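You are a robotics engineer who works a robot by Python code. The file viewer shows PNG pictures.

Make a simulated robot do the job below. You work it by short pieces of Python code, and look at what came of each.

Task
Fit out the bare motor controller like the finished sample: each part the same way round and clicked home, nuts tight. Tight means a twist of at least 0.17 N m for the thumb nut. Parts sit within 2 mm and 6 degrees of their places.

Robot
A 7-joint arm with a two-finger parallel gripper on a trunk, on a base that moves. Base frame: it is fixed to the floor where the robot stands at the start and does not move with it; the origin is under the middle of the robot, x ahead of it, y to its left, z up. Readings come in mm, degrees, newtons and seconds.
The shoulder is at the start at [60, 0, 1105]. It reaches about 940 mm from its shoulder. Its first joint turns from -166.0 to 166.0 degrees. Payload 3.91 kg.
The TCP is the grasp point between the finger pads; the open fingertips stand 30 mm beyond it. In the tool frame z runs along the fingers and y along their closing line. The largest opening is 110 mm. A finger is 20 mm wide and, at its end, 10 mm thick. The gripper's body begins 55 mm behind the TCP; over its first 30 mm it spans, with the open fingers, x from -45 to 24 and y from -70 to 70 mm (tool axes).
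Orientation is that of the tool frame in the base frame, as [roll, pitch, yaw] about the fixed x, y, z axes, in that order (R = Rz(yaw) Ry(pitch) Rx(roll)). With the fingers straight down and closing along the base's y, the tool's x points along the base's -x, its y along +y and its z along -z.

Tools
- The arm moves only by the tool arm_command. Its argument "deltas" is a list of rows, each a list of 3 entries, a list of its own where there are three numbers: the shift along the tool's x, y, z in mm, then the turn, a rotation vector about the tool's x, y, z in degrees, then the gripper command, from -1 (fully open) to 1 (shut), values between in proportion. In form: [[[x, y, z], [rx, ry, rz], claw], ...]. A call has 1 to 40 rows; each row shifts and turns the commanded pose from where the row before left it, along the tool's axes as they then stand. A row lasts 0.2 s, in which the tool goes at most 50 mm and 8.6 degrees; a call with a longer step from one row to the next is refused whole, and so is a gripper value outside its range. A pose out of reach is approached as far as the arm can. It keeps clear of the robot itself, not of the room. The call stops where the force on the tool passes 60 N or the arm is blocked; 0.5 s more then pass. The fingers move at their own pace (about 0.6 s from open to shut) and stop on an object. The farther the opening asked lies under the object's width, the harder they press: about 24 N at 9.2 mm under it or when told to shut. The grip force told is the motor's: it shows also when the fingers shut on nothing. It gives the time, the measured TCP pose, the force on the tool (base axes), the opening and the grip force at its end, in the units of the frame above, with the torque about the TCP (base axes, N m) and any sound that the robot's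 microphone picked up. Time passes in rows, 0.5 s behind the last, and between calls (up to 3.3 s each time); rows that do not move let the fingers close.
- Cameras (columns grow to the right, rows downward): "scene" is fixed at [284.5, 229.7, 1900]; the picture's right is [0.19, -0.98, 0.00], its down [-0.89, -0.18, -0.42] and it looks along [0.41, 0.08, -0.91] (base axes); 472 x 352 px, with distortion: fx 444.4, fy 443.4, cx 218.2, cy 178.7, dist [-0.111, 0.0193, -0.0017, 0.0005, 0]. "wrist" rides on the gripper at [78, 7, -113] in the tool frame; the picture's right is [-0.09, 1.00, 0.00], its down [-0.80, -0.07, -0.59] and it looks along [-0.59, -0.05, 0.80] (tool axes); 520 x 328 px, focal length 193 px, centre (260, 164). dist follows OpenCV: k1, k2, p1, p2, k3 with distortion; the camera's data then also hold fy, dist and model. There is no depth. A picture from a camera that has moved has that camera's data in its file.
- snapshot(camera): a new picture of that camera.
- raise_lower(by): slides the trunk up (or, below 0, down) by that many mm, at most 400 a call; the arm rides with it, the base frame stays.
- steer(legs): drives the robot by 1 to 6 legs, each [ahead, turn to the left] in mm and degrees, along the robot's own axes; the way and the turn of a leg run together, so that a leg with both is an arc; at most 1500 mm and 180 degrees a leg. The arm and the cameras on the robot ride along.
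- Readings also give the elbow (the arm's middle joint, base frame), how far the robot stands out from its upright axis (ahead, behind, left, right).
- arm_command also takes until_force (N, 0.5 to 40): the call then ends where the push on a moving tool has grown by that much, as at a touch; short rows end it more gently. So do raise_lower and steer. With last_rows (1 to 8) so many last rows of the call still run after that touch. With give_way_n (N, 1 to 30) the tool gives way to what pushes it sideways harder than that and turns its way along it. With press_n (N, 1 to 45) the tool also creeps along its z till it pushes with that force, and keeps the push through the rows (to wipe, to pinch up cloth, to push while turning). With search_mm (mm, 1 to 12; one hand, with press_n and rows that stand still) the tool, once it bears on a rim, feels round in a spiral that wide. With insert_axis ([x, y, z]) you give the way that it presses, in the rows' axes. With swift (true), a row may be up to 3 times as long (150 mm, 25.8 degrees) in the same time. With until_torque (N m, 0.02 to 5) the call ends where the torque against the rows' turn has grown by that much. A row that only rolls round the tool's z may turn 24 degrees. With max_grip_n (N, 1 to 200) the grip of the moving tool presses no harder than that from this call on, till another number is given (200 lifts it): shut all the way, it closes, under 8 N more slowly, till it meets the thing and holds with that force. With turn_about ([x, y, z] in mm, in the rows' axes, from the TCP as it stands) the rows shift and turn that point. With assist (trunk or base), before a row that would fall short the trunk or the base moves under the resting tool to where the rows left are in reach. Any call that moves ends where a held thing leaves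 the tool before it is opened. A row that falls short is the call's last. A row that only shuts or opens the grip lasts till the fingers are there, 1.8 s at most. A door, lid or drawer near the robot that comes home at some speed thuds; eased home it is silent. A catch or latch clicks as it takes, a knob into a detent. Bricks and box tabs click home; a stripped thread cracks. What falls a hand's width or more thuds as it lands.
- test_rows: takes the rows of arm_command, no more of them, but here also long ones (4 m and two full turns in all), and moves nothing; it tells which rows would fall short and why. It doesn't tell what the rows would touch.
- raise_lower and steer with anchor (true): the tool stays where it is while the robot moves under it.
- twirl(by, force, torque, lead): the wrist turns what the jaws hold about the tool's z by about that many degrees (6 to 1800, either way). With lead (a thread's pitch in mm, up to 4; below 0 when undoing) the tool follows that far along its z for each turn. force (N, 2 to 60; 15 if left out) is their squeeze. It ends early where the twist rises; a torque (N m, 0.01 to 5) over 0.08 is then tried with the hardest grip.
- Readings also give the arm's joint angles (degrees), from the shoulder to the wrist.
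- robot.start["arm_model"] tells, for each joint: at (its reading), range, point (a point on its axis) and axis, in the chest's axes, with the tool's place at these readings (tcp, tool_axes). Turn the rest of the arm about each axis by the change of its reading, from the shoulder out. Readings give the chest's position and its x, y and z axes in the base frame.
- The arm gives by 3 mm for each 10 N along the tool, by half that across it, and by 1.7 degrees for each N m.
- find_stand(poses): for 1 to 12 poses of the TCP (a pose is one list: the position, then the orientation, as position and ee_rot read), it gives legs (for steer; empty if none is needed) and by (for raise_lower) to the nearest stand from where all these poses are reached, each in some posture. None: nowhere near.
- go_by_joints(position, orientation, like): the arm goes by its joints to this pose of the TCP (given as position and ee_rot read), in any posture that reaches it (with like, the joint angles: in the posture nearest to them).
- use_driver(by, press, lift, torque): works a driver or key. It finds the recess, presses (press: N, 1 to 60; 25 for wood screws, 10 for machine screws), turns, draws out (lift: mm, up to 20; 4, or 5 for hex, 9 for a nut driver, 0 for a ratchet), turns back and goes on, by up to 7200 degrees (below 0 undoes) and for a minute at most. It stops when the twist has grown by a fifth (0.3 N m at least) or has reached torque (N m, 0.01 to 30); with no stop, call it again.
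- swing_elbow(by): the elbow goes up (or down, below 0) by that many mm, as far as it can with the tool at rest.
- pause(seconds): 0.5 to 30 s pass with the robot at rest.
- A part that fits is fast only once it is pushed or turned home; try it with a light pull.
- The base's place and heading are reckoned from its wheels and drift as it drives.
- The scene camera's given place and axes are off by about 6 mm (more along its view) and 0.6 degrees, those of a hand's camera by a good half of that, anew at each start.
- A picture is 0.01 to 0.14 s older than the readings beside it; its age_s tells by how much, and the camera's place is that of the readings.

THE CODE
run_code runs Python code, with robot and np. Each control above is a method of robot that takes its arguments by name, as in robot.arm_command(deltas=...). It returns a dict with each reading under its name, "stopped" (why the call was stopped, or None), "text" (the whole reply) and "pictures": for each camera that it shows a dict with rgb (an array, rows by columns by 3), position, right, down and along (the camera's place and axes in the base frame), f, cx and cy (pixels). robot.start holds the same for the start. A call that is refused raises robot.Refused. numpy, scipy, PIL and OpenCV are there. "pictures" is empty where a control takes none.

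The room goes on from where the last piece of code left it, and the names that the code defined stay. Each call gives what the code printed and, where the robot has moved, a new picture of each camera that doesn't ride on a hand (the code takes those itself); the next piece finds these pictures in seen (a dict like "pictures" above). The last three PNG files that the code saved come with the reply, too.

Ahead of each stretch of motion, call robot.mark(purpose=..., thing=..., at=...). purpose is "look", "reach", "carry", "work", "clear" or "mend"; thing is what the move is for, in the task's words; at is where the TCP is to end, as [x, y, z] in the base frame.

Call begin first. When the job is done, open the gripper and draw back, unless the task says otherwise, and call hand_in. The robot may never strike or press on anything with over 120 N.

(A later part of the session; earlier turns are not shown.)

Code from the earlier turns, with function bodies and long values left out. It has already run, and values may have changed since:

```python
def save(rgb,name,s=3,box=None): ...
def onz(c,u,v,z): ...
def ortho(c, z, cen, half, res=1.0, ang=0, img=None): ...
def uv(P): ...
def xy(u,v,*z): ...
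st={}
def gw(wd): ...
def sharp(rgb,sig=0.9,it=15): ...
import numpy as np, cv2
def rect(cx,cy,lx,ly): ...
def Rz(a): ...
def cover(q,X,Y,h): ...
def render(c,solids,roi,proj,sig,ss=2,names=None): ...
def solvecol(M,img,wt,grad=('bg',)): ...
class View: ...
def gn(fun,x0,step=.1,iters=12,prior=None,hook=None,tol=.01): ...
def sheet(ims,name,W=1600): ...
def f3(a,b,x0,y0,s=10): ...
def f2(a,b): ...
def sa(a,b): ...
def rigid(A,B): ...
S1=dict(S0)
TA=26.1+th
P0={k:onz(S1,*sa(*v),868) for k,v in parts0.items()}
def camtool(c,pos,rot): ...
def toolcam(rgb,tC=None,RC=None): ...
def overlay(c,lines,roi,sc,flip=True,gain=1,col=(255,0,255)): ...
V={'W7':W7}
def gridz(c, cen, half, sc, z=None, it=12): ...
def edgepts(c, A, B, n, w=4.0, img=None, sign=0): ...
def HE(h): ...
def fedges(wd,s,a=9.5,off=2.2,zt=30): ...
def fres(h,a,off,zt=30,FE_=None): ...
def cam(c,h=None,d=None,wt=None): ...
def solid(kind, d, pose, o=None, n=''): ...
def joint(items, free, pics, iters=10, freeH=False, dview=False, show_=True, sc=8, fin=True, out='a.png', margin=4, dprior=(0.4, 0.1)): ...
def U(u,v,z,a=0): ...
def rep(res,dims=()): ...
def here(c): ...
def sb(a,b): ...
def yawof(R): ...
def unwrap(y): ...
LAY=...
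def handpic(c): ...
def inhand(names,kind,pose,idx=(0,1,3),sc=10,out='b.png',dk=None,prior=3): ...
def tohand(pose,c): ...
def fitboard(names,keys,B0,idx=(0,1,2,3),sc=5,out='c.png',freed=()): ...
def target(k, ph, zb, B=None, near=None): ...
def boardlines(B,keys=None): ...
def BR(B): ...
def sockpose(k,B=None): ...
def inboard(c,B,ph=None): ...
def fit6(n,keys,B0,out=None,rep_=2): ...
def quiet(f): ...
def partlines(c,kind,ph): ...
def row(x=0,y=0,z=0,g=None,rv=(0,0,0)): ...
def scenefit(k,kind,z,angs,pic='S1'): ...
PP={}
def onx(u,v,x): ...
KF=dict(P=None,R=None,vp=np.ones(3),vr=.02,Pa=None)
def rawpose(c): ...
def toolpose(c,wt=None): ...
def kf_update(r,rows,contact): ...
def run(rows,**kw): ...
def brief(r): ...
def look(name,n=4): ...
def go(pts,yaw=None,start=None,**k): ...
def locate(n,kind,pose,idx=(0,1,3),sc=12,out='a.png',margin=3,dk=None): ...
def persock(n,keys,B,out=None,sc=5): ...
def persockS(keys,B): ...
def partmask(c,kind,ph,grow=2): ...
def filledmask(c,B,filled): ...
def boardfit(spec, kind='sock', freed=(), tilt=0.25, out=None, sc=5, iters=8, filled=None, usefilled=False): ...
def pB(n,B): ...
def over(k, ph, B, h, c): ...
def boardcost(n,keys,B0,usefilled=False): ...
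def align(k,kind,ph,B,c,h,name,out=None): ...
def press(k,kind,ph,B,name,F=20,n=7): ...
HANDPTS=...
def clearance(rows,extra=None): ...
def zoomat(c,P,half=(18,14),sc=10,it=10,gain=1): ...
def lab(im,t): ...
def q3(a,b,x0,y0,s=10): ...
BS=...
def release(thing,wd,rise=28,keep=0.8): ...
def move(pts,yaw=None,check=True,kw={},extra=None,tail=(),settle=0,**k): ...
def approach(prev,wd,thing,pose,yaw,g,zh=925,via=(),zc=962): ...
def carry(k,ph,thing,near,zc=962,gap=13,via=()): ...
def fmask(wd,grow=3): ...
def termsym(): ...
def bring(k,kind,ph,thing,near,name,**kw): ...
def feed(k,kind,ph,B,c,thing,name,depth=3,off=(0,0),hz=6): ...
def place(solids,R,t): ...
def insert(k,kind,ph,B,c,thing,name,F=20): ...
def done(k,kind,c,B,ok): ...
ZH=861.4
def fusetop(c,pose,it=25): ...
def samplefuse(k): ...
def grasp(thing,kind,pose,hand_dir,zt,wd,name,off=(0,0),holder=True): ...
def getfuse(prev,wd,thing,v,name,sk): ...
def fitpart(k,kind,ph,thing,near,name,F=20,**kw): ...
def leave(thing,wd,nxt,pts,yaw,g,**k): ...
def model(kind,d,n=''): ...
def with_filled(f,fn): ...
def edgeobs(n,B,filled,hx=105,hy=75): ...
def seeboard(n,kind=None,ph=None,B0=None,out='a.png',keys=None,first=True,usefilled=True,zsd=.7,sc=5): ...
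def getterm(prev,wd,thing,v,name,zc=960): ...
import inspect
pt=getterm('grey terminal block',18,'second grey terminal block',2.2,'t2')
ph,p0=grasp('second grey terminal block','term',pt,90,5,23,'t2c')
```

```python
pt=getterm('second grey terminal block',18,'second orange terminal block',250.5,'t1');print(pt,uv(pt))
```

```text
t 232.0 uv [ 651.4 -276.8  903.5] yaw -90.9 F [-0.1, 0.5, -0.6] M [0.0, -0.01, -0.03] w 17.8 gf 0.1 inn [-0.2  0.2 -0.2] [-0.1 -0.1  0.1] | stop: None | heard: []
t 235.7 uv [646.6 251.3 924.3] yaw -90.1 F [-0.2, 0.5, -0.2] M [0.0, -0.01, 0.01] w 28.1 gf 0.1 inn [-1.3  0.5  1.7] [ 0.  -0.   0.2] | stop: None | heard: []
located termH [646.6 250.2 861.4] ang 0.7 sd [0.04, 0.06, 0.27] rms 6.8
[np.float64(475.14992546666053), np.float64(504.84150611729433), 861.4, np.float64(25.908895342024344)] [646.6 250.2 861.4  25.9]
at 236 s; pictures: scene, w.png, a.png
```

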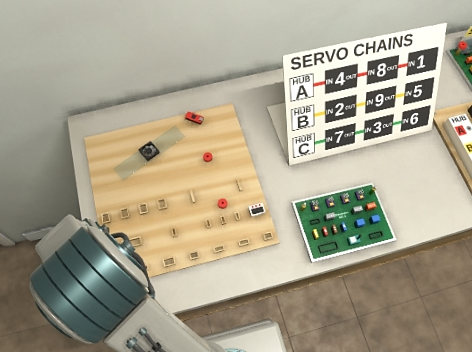

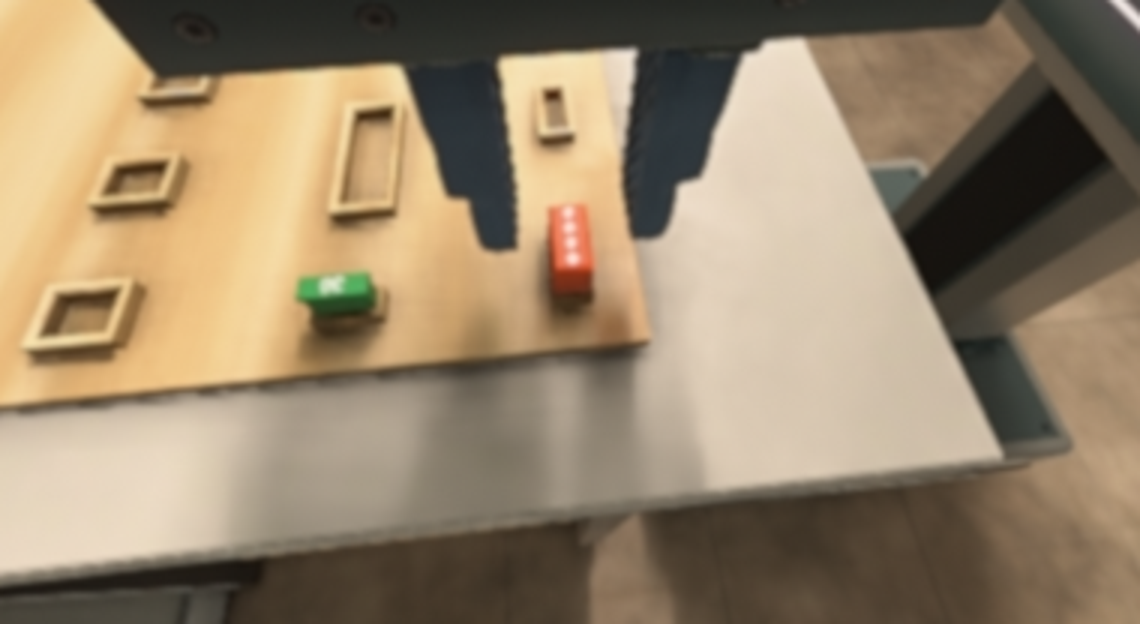

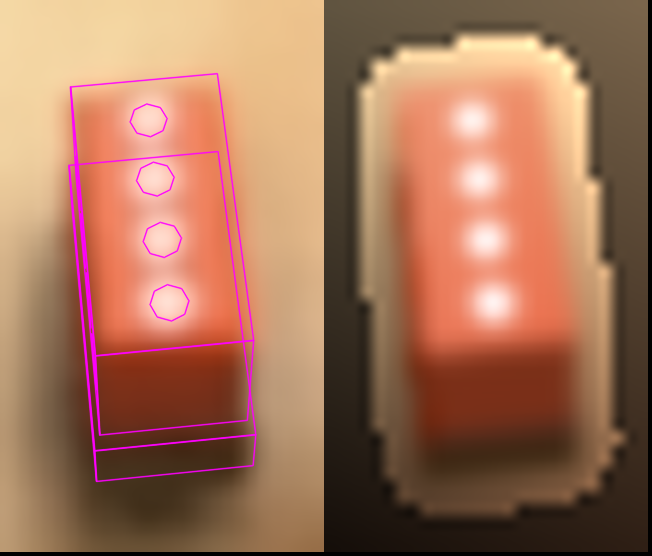

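```python
ph,p0=grasp('second orange terminal block','term',pt,90,5,23,'t1c');print(ph)
assert abs(st['opening']-11)<1 if 'opening' in st else True
assert abs(ph[0]-p0[0])<1.2
c,B,ok=fitpart('t1','term',ph,'second orange terminal block',-90,'t1',zc=958)
```

```text
t 237.2 uv [646.2 250.  896.1] yaw -89.6 F [0.3, 0.7, -0.4] M [0.01, 0.03, -0.02] w 10.9 gf 23.8 inn [-0.5 -0.7 -0.5] [-0.1  0.4 -0.1] | stop: None | heard: []
predicted in hand [ -0.11   0.36 -34.75  89.97]
in hand ['t1c'] [ 5.000e-02 -0.000e+00 -3.475e+01  9.000e+01] [0.06] 6.5
[np.float64(0.04796372909023294), np.float64(-0.0), np.float64(-34.749873845891), 90]
t 241.1 uv [ 652.9 -242.1  915.8] yaw -90.8 F [0.1, -0.2, -0.8] M [-0.05, 0.02, -0.01] w 10.9 gf 23.8 inn [ 1.8 -0.7  0.3] [-0.   0.3 -0.4] | stop: None | heard: []
t1b board [ 634.89 -312.2   861.93] ang -0.92 tilt [0.32 0.09]
   edges 31 rms 0.4 ['d1', 'd2', 't1', 't2', 'f1', 'f2', 'mcu', 'radio'] (array([-70.54,  17.02,  18.9 ]), 'yaw', np.float64(-89.87), 'lean', array([-0.12, -0.31]))
in hand ['t1b'] [ 8.000e-02 -0.000e+00 -3.475e+01  9.000e+01] [0.08] 6.7
shift [ 1.47 -0.92  9.21] -0.13
t 242.2 uv [ 652.7 -240.7  908.8] yaw -90.9 F [0.1, -0.5, 5.8] M [0.0, -0.01, 0.01] w 10.9 gf 23.8 inn [ 1.4  0.6 -0.5] [0.1 0.1 0.2] | stop: None | heard: []
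t1m board [ 635.25 -312.19  862.06] ang -0.75 tilt [0.37 0.03]
   edges 32 rms 0.38 ['d1', 'd2', 't2', 'f1', 'f2', 'mcu'] (array([-71.9 ,  16.59,  11.82]), 'yaw', np.float64(-90.41), 'lean', array([-0.29, -0.41]))
off [0.1  0.59]
t 243.8 uv [ 652.8 -241.8  902.6] yaw -90.9 F [-0.6, -1.3, 21.8] M [0.04, 0.13, 0.03] w 10.9 gf 24.2 inn [  1.3  -1.7 -12.9] [-0.  -0.1  0.2] | stop: None | heard: ['heard: snap']
t1n board [ 635.99 -312.64  861.37] ang -0.7 tilt [ 0.42 -0.07]
   edges 32 rms 0.39 ['d1', 'd2', 't2', 'f1', 'f2', 'mcu'] (array([-71.04,  16.04,   6.43]), 'yaw', np.float64(-90.37), 'lean', array([-0.23, -0.37]))
SNAP
at 244 s; pictures: scene, a.png, b.png, w.png
```

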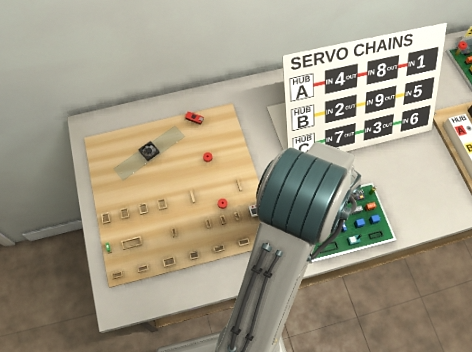

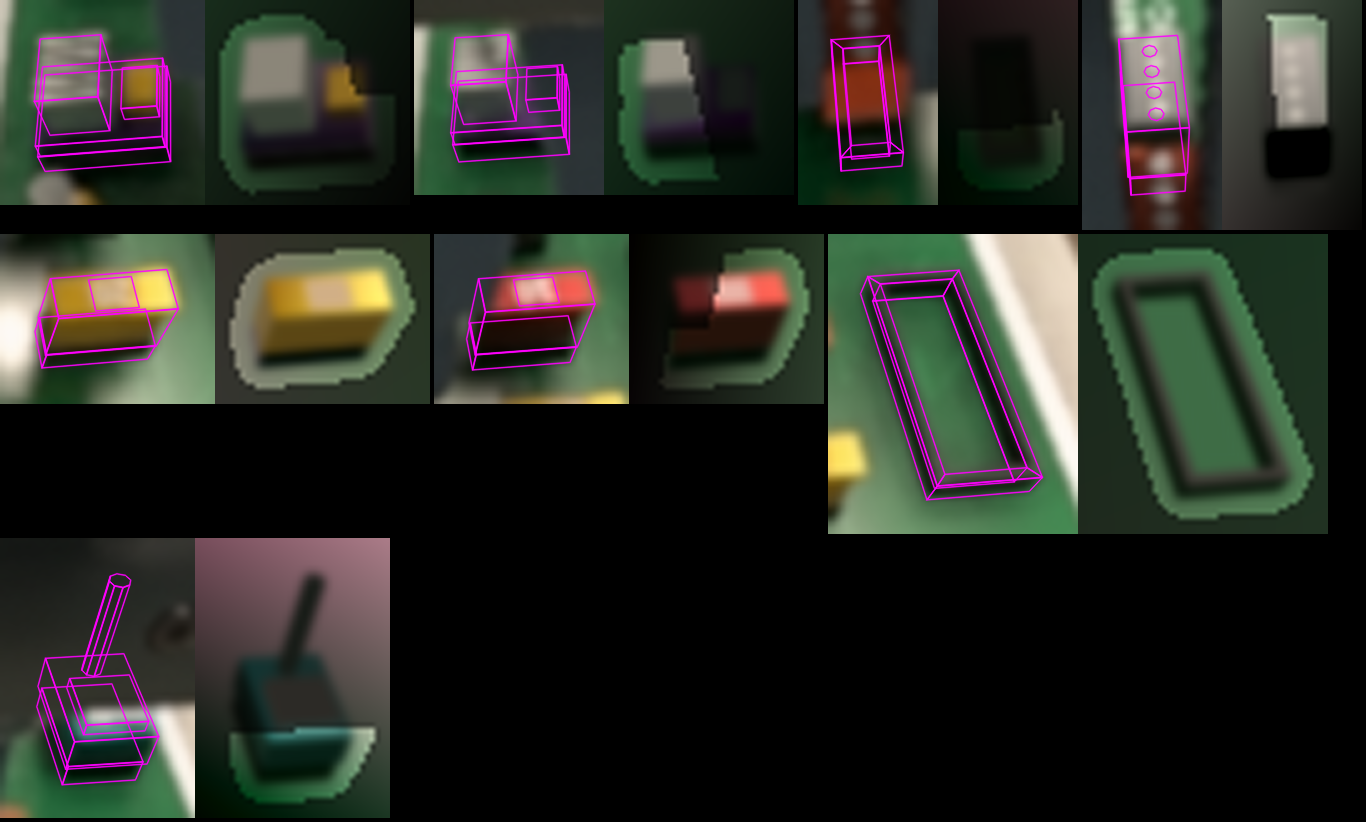

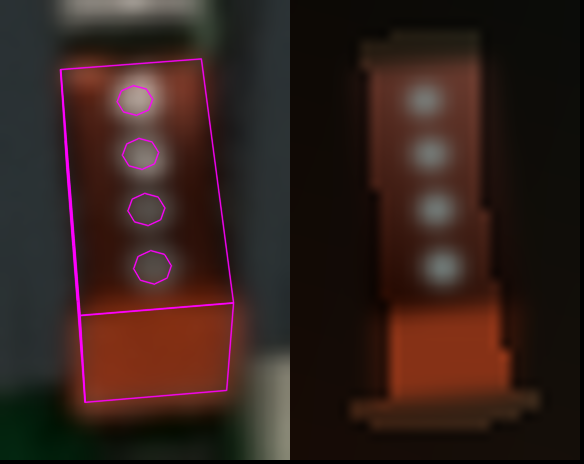

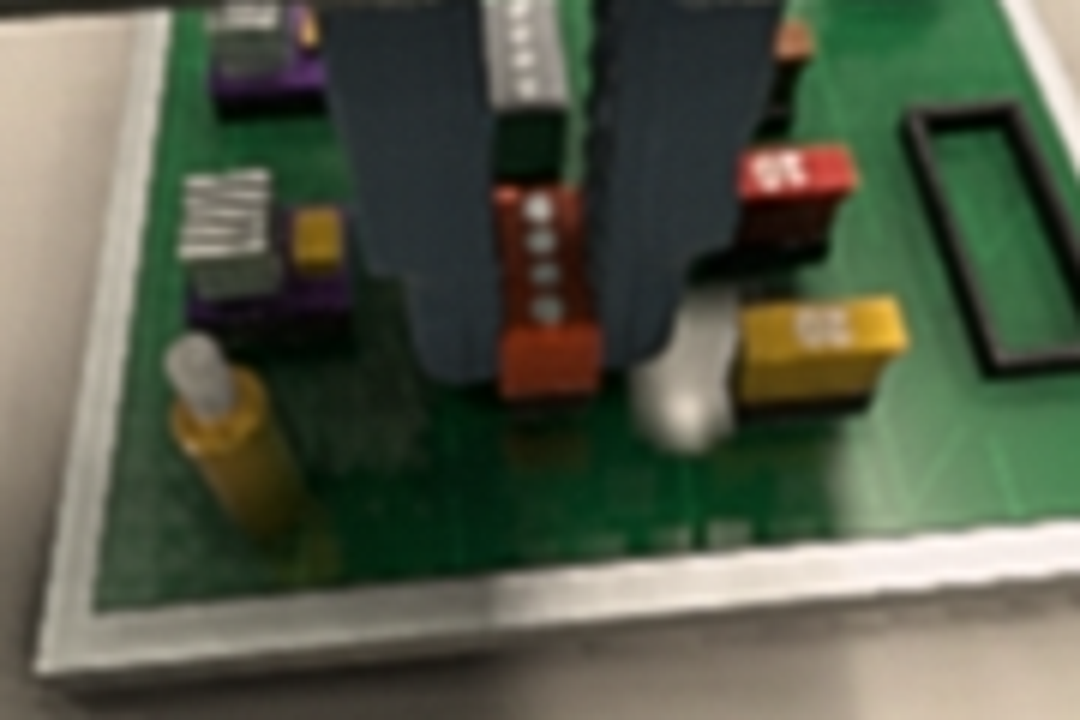

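```python
pd=[*xy(716.7,-112.4),ZH,TA+180]
r=approach('second orange terminal block',18,'display',pd,-180,56,zh=917,zc=958)
c=look('dih',6);save(c['rgb'],'w.png',3,(70,0,450,328))
pd=locate('dih','dispH',pd,dk='disp',out='a.png');print(st['text'])
```

```text
t 244.8 uv [ 653.  -241.1  903.6] yaw -91.0 F [0.7, -0.4, 0.3] M [0.02, 0.03, 0.0] w 18.2 gf 0.1 inn [-0.6  1.5  1.5] [ 0.  -0.1  0.2] | stop: None | heard: []
t 248.4 uv [ 716.4 -112.5  917.8] yaw -180.1 F [0.3, 0.0, 0.7] M [-0.01, 0.02, 0.01] w 56.1 gf 0.1 inn [-0.5 -0.5  1.5] [ 0.  -0.2  0.2] | stop: None | heard: []
located dispH [ 717.7 -113.4  861.4] ang 180.6 sd [0.02, 0.03, 0.14] rms 6.0
clock: 248.4
position: [694.2, 208.3, 918.1]
ee_rot: [180.0, 0.2, 25.3]
force: [0.3, 0.0, 0.7]
moment: [-0.01, 0.02, 0.01]
gripper_width: 56.1
finger_force: 0.1
joint angles: [-5.3, 35.2, -35.4, 122.3, 36.8, 33.6, 123.2]
elbow: [496.8, 307.1, 1399.0]
joints allow a turn about the tool's z of: [70.0, -360.0]
trunk travel left (down, up): [-551.0, 59.0]
robot x, y, heading: [219.6, 173.0, 25.2]
stands out: [546.0, 250.0, 258.0, 258.0]
chest position: [221.4, 172.4, 1105.1]
chest axes: [[0.9036, 0.4283, -0.0001], [-0.4283, 0.9036, 0.0], [0.0001, 0.0001, 1.0]]
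at 248 s; pictures: scene, w.png, a.png
```

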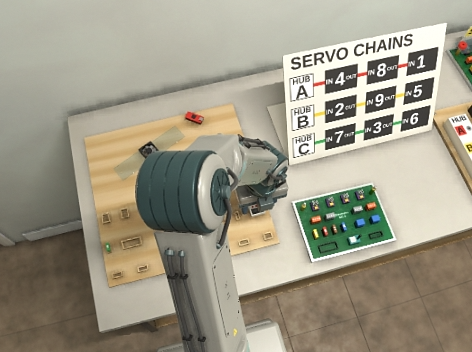

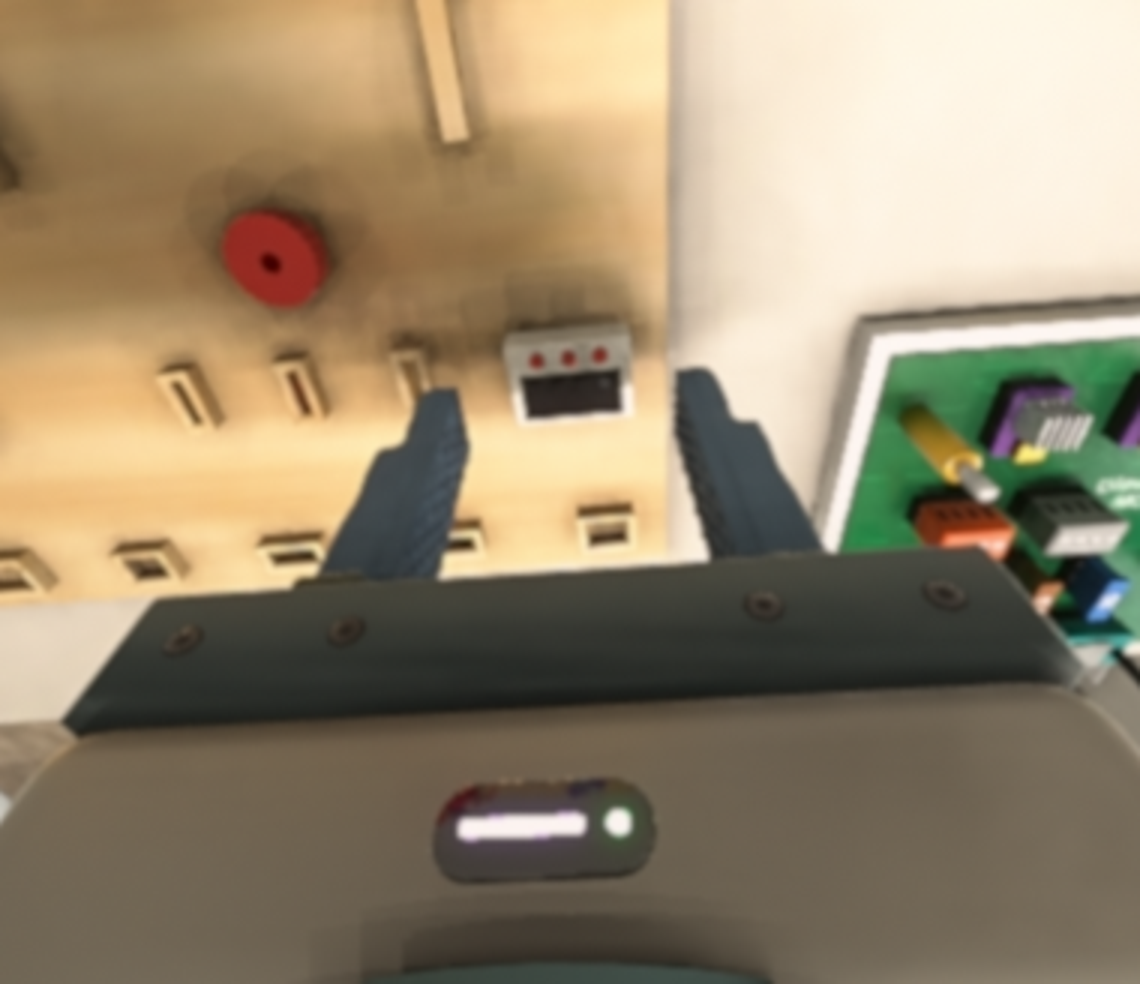

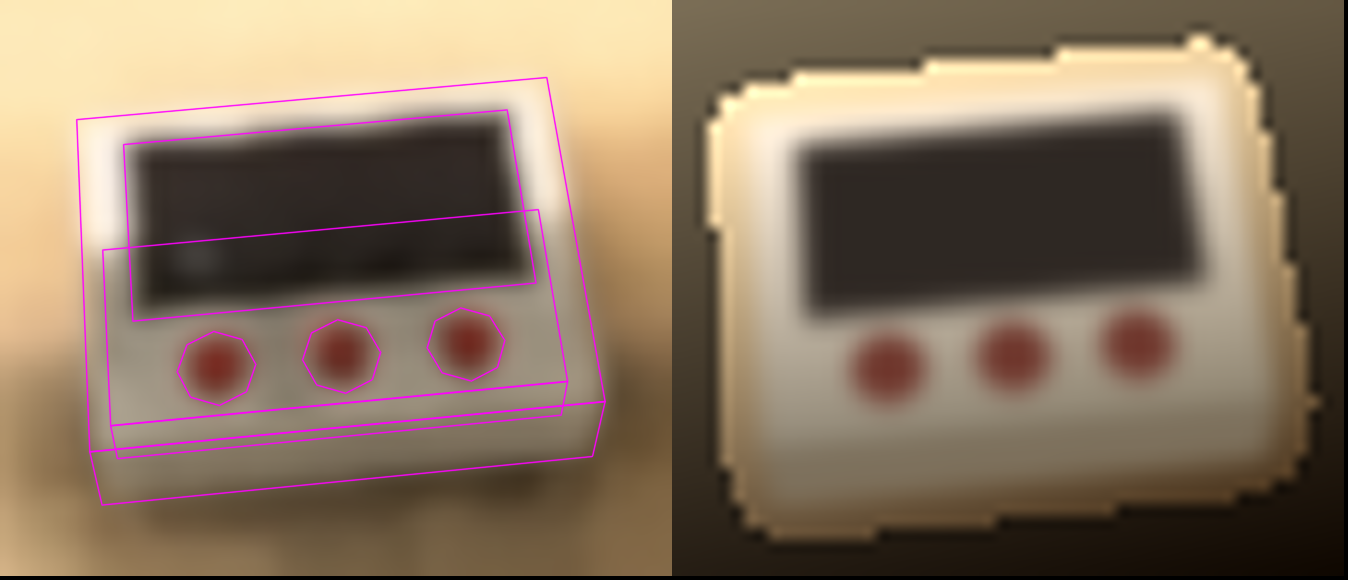

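```python
ph,p0=grasp('display','disp',pd,0,2.5,47,'dic');print(ph)
save(sharp(V['dic']['rgb'],it=6)[::-1,::-1],'w.png',6,(170,140,350,260))
```

```text
t 250.1 uv [ 717.4 -113.4  894.2] yaw -179.4 F [0.8, 0.4, 0.1] M [0.0, 0.01, -0.02] w 35.0 gf 23.9 inn [-0.8 -0.3  0.7] [-0.2  0.1  0. ] | stop: None | heard: []
predicted in hand [-3.000e-01 -1.000e-02 -3.277e+01  0.000e+00]
in hand ['dic'] [ -0.53  -0.   -32.77   0.  ] [0.02] 6.2
[np.float64(-0.5286018794743135), np.float64(-0.0), np.float64(-32.77132051653316), 0]
at 250 s; pictures: scene, b.png, w.png
```

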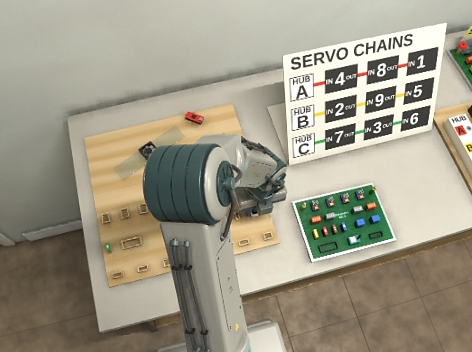

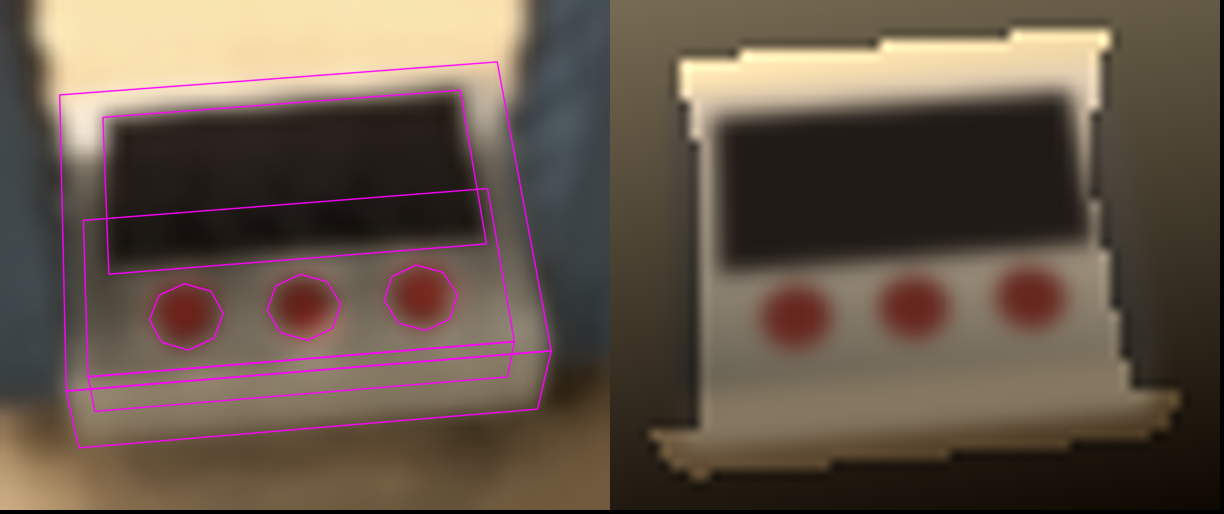

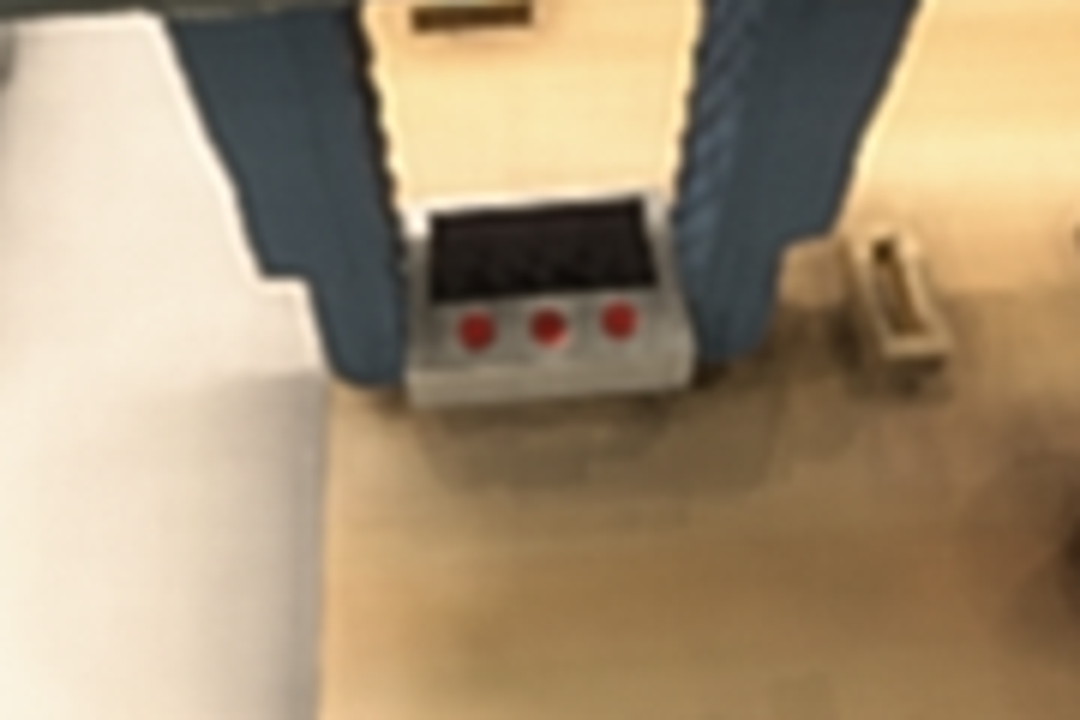

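```python
c,B,q=bring('disp','disp',ph,'display',0,'dib',zc=964)
print(over('disp',ph,B,13,c))
```

```text
t 256.6 uv [ 581.1 -373.6  913.8] yaw -1.1 F [-0.1, 0.5, 0.5] M [-0.01, 0.0, 0.0] w 35.0 gf 24.0 inn [0.4 0.6 0.3] [-0.2  0.1  0.3] | stop: None | heard: []
dib board [ 634.3  -312.85  862.37] ang -0.96 tilt [ 0.07 -0.13]
   edges 30 rms 0.16 ['t1', 'f1', 'f2', 'f3', 'f4', 'r2', 'mcu', 'radio'] (array([ 61.57, -52.69,  18.57]), 'yaw', np.float64(-0.1), 'lean', array([-0.26, -0.12]))
in hand ['dib'] [ -0.27  -0.   -32.77   0.  ] [0.03] 6.6
(array([ 1.28760563, -0.47503504, -0.42438261]), np.float64(0.10274052326377614))
at 257 s; pictures: scene, w.png, a.png, b.png
```

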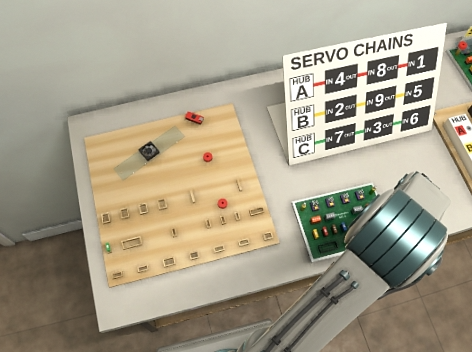

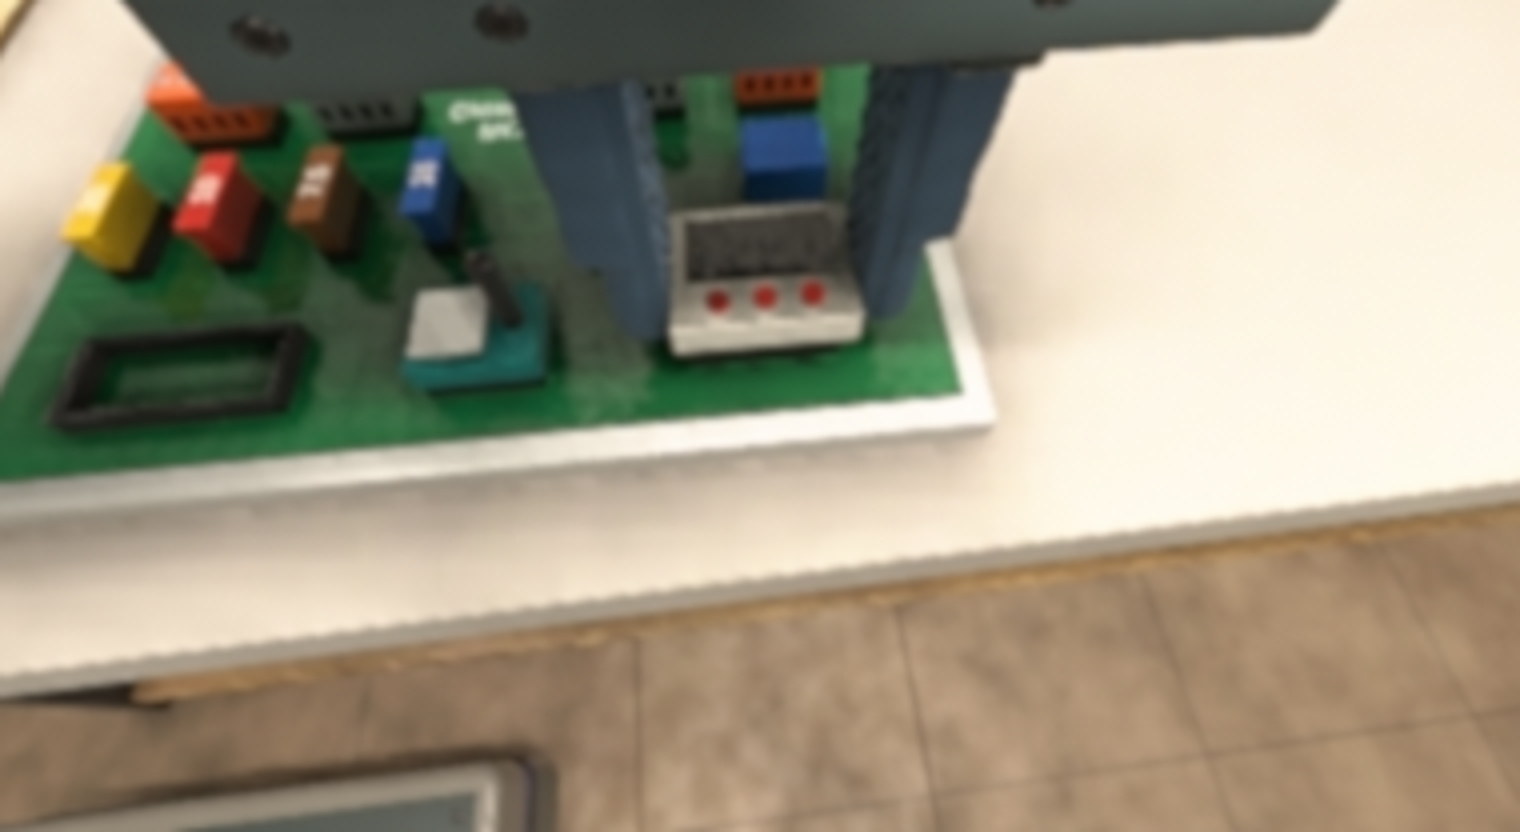

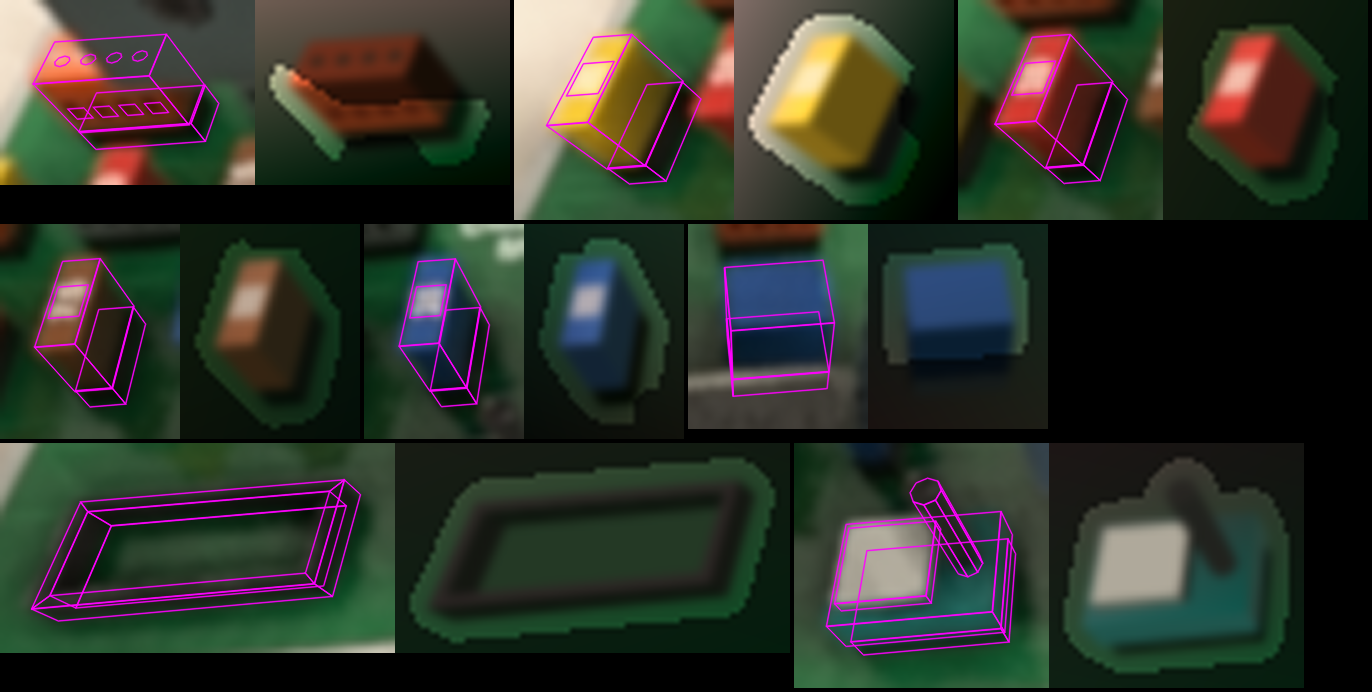

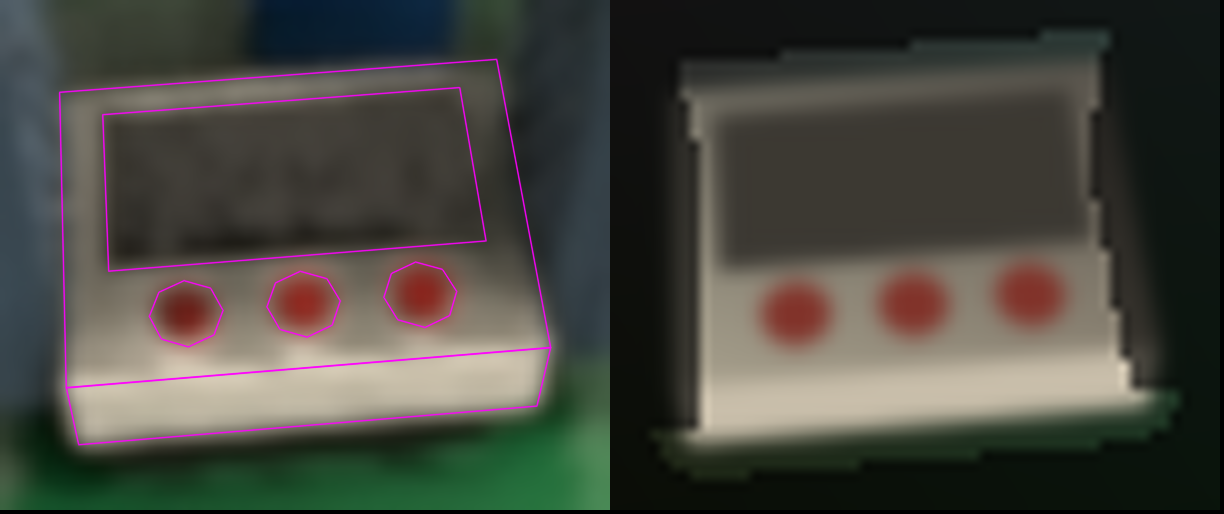

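```python
for k,kind in (('disp','disp'),('mcu','mcu'),('radio','radio'),('r2','relay')):
    s=list(sockpose(k,BS));s[2]+=6
    p=locate('W3',kind,s,out={'disp':'a.png','mcu':'b.png'}.get(k,'c.png'))
    print(k,np.round(BR(BS).T@(np.array(p[:3])-np.array(BS[:3])),2),LAY[k],round(p[3]-BS[3],2))
```

```text
located disp [  928.3 -1024.1   868.7] ang 1.7 sd [0.01, 0.01, 0.04] rms 5.4
disp [ 61.8  -55.32   6.01] (62, -54, 'sdi') 0.12
located mcu [ 924.9 -900.4  868.7] ang 1.7 sd [0.01, 0.01, 0.03] rms 3.9
mcu [-61.9  -55.27   6.01] (-62, -54, 'sm') 0.14
located radio [ 927.  -964.   868.7] ang 2.1 sd [0.03, 0.02, 0.16] rms 5.3
radio [  1.68 -54.94   6.01] (2, -54, 'sra') 0.52
located relay [  964.1 -1030.8   869. ] ang 1.2 sd [0.05, 0.04, 0.34] rms 4.1
r2 [ 69.51 -19.66   6.01] (70, -18, 'sr') -0.4
at 257 s; pictures: a.png, b.png, c.png
```

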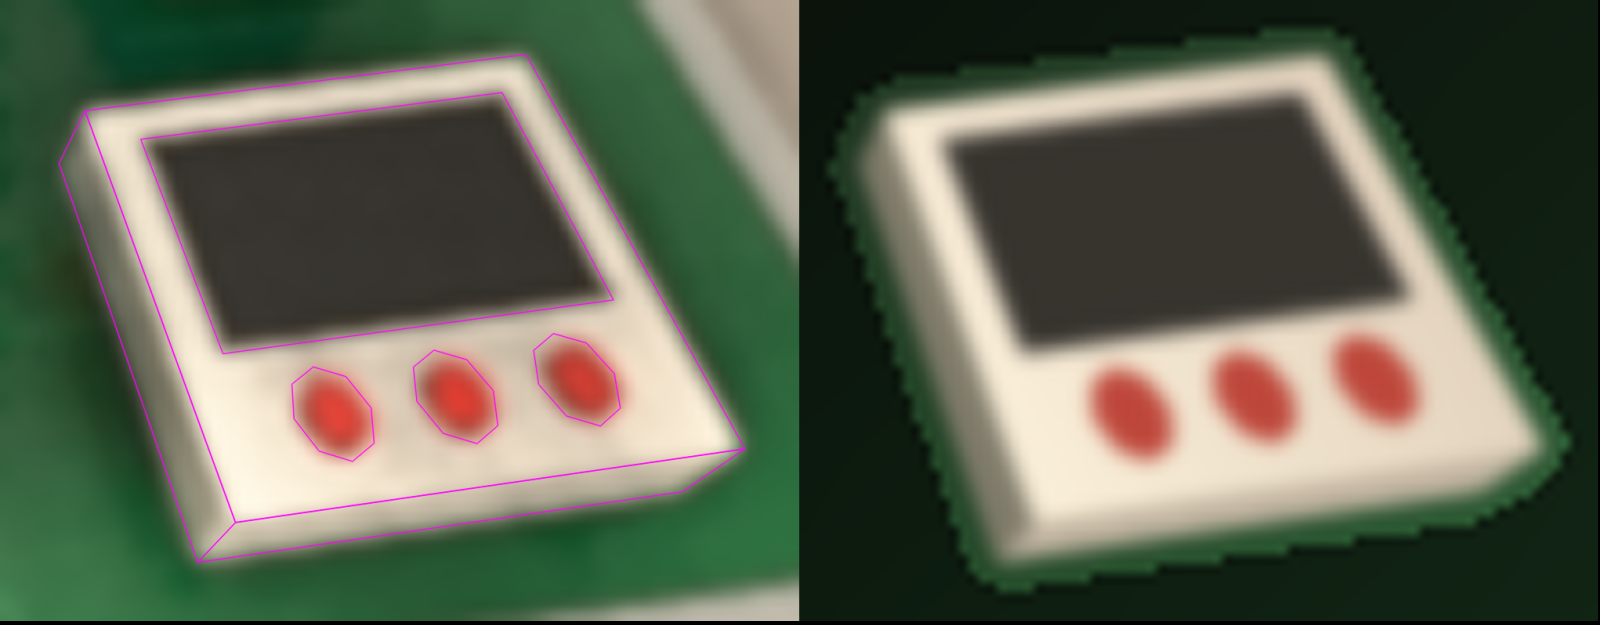

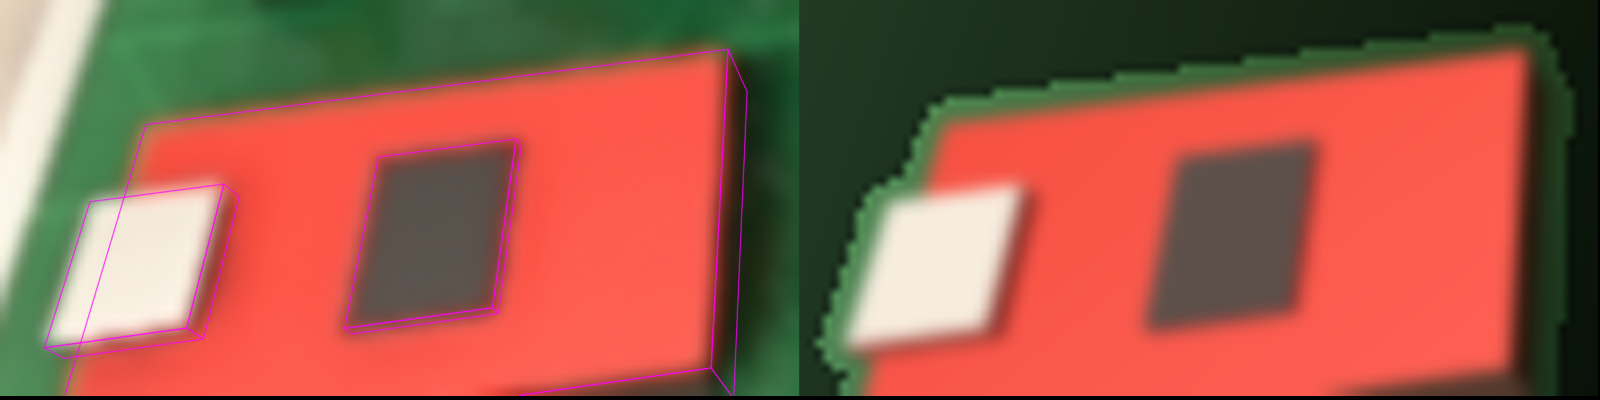

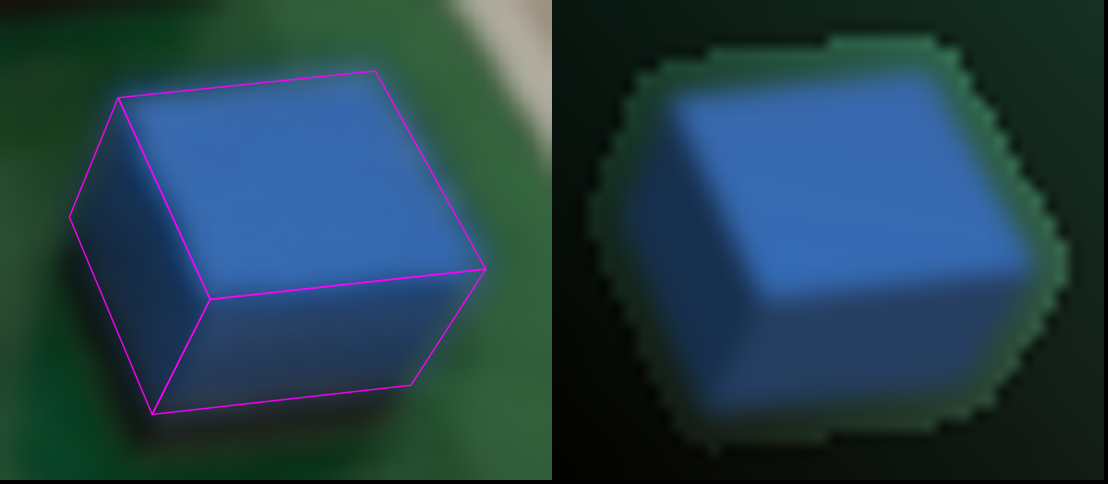

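```python
ph[0]=.65*ph[0]+.35*q[0]
c,B,ok=insert('disp','disp',ph,B,c,'display','di',20)
```

```text
shift [ 1.37 -0.5   8.88] 0.1
t 257.7 uv [ 579.5 -374.2  906.9] yaw -1.0 F [-1.0, -0.7, 4.7] M [0.01, -0.02, -0.03] w 35.0 gf 23.6 inn [-0.  -0.4  0.1] [-0.   0.1  0.2] | stop: None | heard: []
dim board [ 634.15 -313.87  862.19] ang -1.01 tilt [ 0.02 -0.09]
   edges 31 rms 0.17 ['f1', 'f2', 'f3', 'f4', 'r2', 'mcu', 'radio'] (array([ 61.23, -54.14,  11.89]), 'yaw', np.float64(-0.12), 'lean', array([-0.25, -0.17]))
off [-0.77 -0.14]
t 259.3 uv [ 579.6 -373.7  901.7] yaw -1.0 F [-2.0, 1.3, 19.9] M [0.1, 0.06, -0.01] w 35.0 gf 23.7 inn [  0.2   0.5 -11.6] [ 0.1 -0.1 -0.3] | stop: None | heard: ['heard: snap']
din board [ 634.42 -312.91  862.17] ang -1.07 tilt [-0.01 -0.05]
   edges 31 rms 0.12 ['f1', 'f2', 'f3', 'f4', 'r2', 'mcu', 'radio'] (array([ 61.76, -54.08,   6.7 ]), 'yaw', np.float64(0.41), 'lean', array([-0.13,  0.02]))
SNAP
at 259 s; pictures: scene, w.png
```

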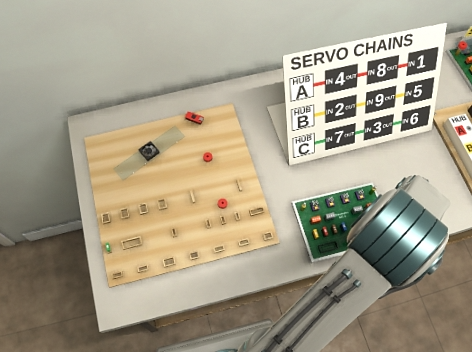

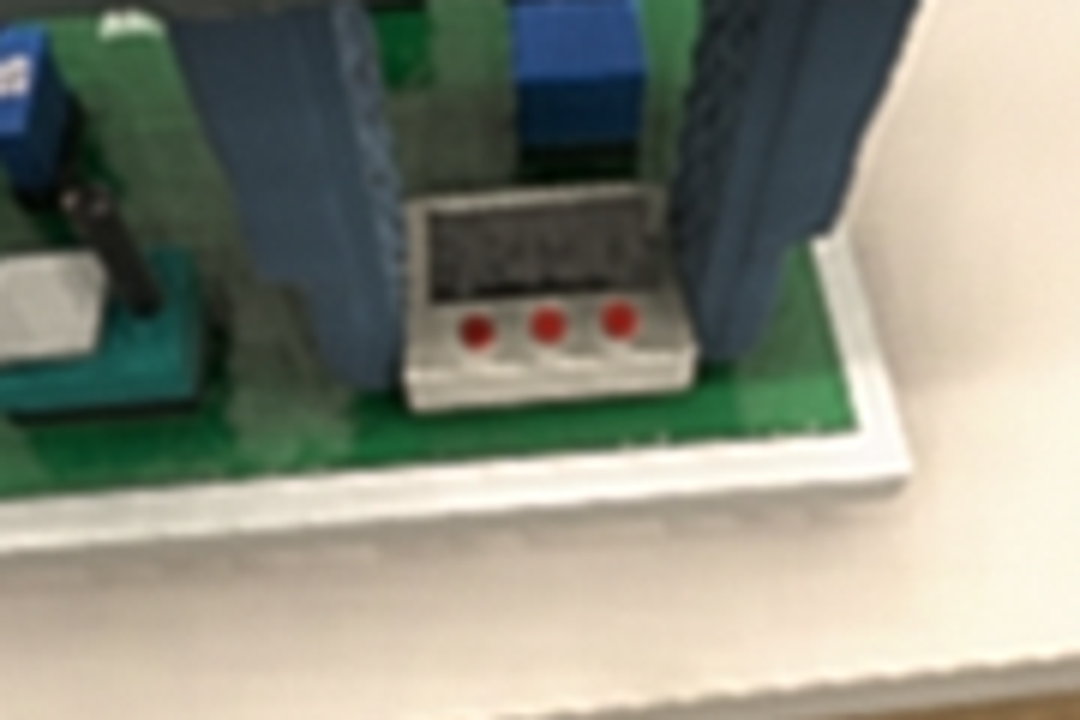

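```python
print(PP['mcu'],uv(PP['mcu'][:3]),PP['mcu'][3]-TA,P0['mcu'])
pm=list(PP['mcu']);pm[2]=859
p_=KF['P'];T=np.array([pm[0],pm[1],917])
pts=[np.r_[p_[:2],965],xy(740,-130,975),np.r_[T[:2],960],T]
rows,y1=go(pts,pm[3]-90,g=gw(42),blend=[26,120,30]);print(len(rows),clearance(rows),robot.test_rows(deltas=rows)['text'])
print(HANDPTS)
print(np.round(np.array(onz(cam(V['d4h']),260,164,859)),1) if False else '')
```

```text
[np.float64(931.7285145704865), np.float64(417.639657977887), 859.7, np.float64(166.085380883371)] [1020.7  -25.6  859.7] 140.50583716646486 [929.52500438 415.49599459 868.        ]
18 (71, 14) every row is in reach
[[ -50.  -72.  -55.]
 [ -50.  -72. -130.]
 [ -50.   72.  -55.]
 [ -50.   72. -130.]
 [  30.  -72.  -55.]
 [  30.  -72. -130.]
 [  30.   72.  -55.]
 [  30.   72. -130.]
 [  60.  -20.  -95.]
 [  60.  -20. -150.]
 [  60.   35.  -95.]
 [  60.   35. -150.]
 [ 108.  -20.  -95.]
 [ 108.  -20. -150.]
 [ 108.   35.  -95.]
 [ 108.   35. -150.]
 [ -55.  -55. -205.]
 [ -55.   55. -205.]
 [  55.  -55. -205.]
 [  55.   55. -205.]
 [   0.    0.   30.]]
at 259 s; pictures: scene
```

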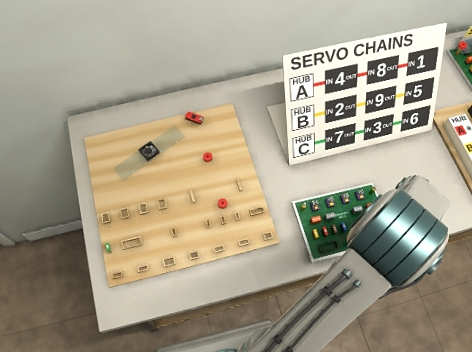

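```python
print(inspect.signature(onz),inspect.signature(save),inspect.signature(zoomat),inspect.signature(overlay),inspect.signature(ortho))
sc_=robot.snapshot(camera='scene')['pictures']['scene']
save(sc_['rgb'],'a.png',4,(0,30,330,270))
print(type(S1),[k for k in V])
```

```text
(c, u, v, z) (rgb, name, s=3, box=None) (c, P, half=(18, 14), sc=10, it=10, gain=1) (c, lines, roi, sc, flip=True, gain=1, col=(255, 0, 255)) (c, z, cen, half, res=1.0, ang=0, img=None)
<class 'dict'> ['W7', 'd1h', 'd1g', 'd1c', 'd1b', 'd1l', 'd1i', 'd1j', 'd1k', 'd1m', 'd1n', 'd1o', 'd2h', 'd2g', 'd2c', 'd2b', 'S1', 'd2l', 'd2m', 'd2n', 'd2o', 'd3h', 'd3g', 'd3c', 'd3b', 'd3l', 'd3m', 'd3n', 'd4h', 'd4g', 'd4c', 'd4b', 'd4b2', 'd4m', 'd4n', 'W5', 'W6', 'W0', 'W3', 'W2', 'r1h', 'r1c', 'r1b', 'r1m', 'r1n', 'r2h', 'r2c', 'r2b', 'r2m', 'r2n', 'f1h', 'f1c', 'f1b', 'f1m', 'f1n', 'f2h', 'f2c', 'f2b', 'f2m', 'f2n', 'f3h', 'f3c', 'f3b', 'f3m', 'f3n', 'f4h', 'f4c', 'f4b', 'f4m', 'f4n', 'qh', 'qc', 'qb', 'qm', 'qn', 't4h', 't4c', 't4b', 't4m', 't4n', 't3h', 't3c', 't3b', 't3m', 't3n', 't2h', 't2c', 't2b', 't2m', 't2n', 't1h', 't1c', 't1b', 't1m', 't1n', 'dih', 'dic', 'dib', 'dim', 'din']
at 259 s; pictures: a.png
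```

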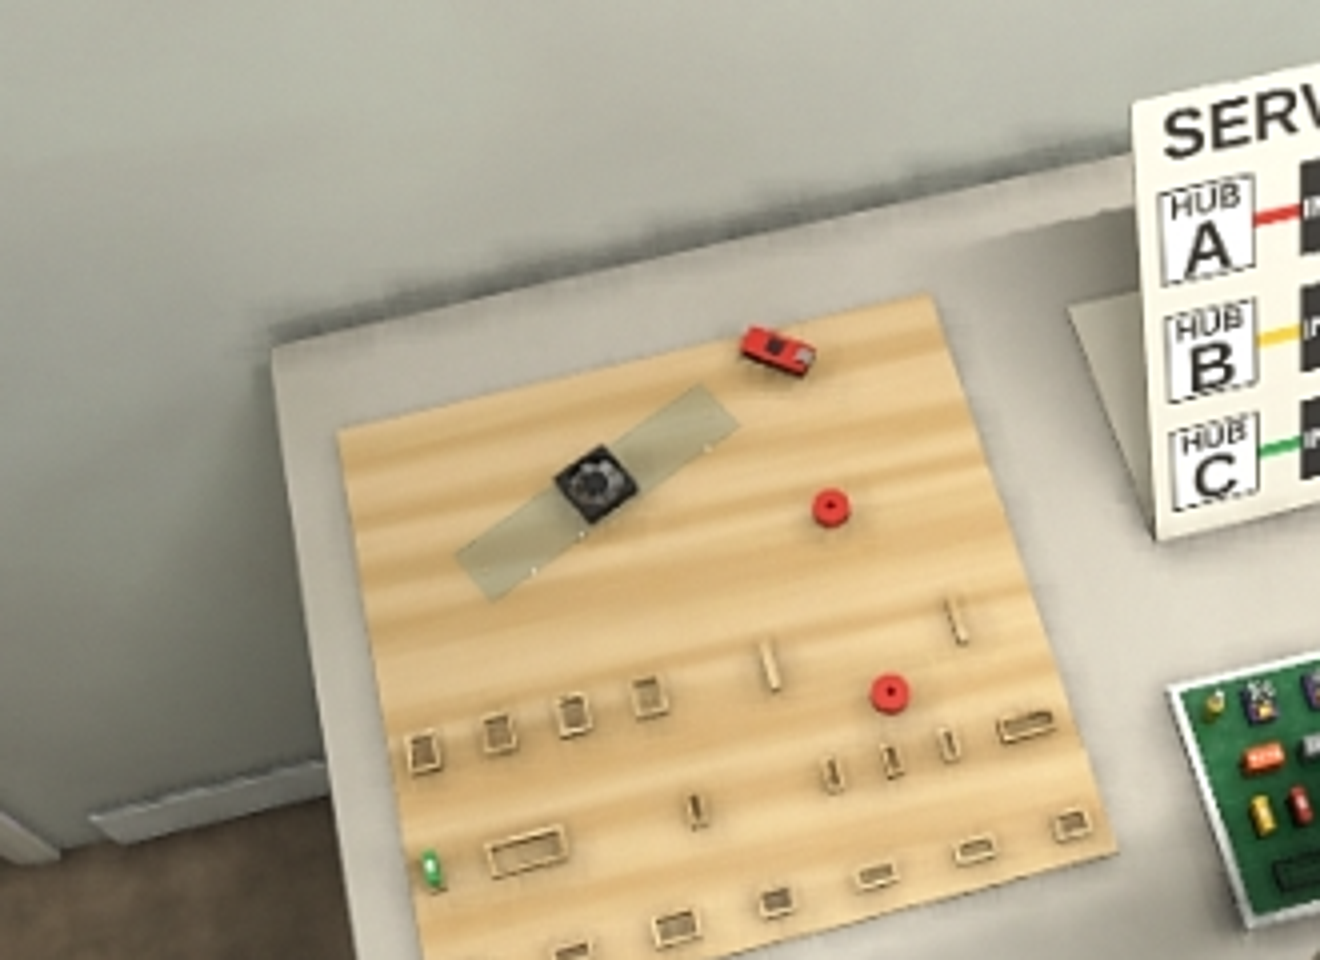

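```python
cs=V['S1']
try: cc=cam(cs)
except Exception as e: print(e);cc=cs
for (a,b,z) in [(67.6,117.1,850),(282.1,68.4,850),(28.4,240.1,0),(82.1,228.3,0)]:
    print(uv(onz(cc,a,b,z)), uv(onz(cs,a,b,z)))
```

```text
[1095.1  417.6  850. ] [1124.4  316.   850. ]
[1099. -189.  850.] [1128.6 -320.3  850. ]
[1107.2  912.1    0. ] [1131.1  763.1    0. ]
[1099.8  682.1    0. ] [1125.5  514.     0. ]
at 259 s; pictures: none, as the robot has not moved
```

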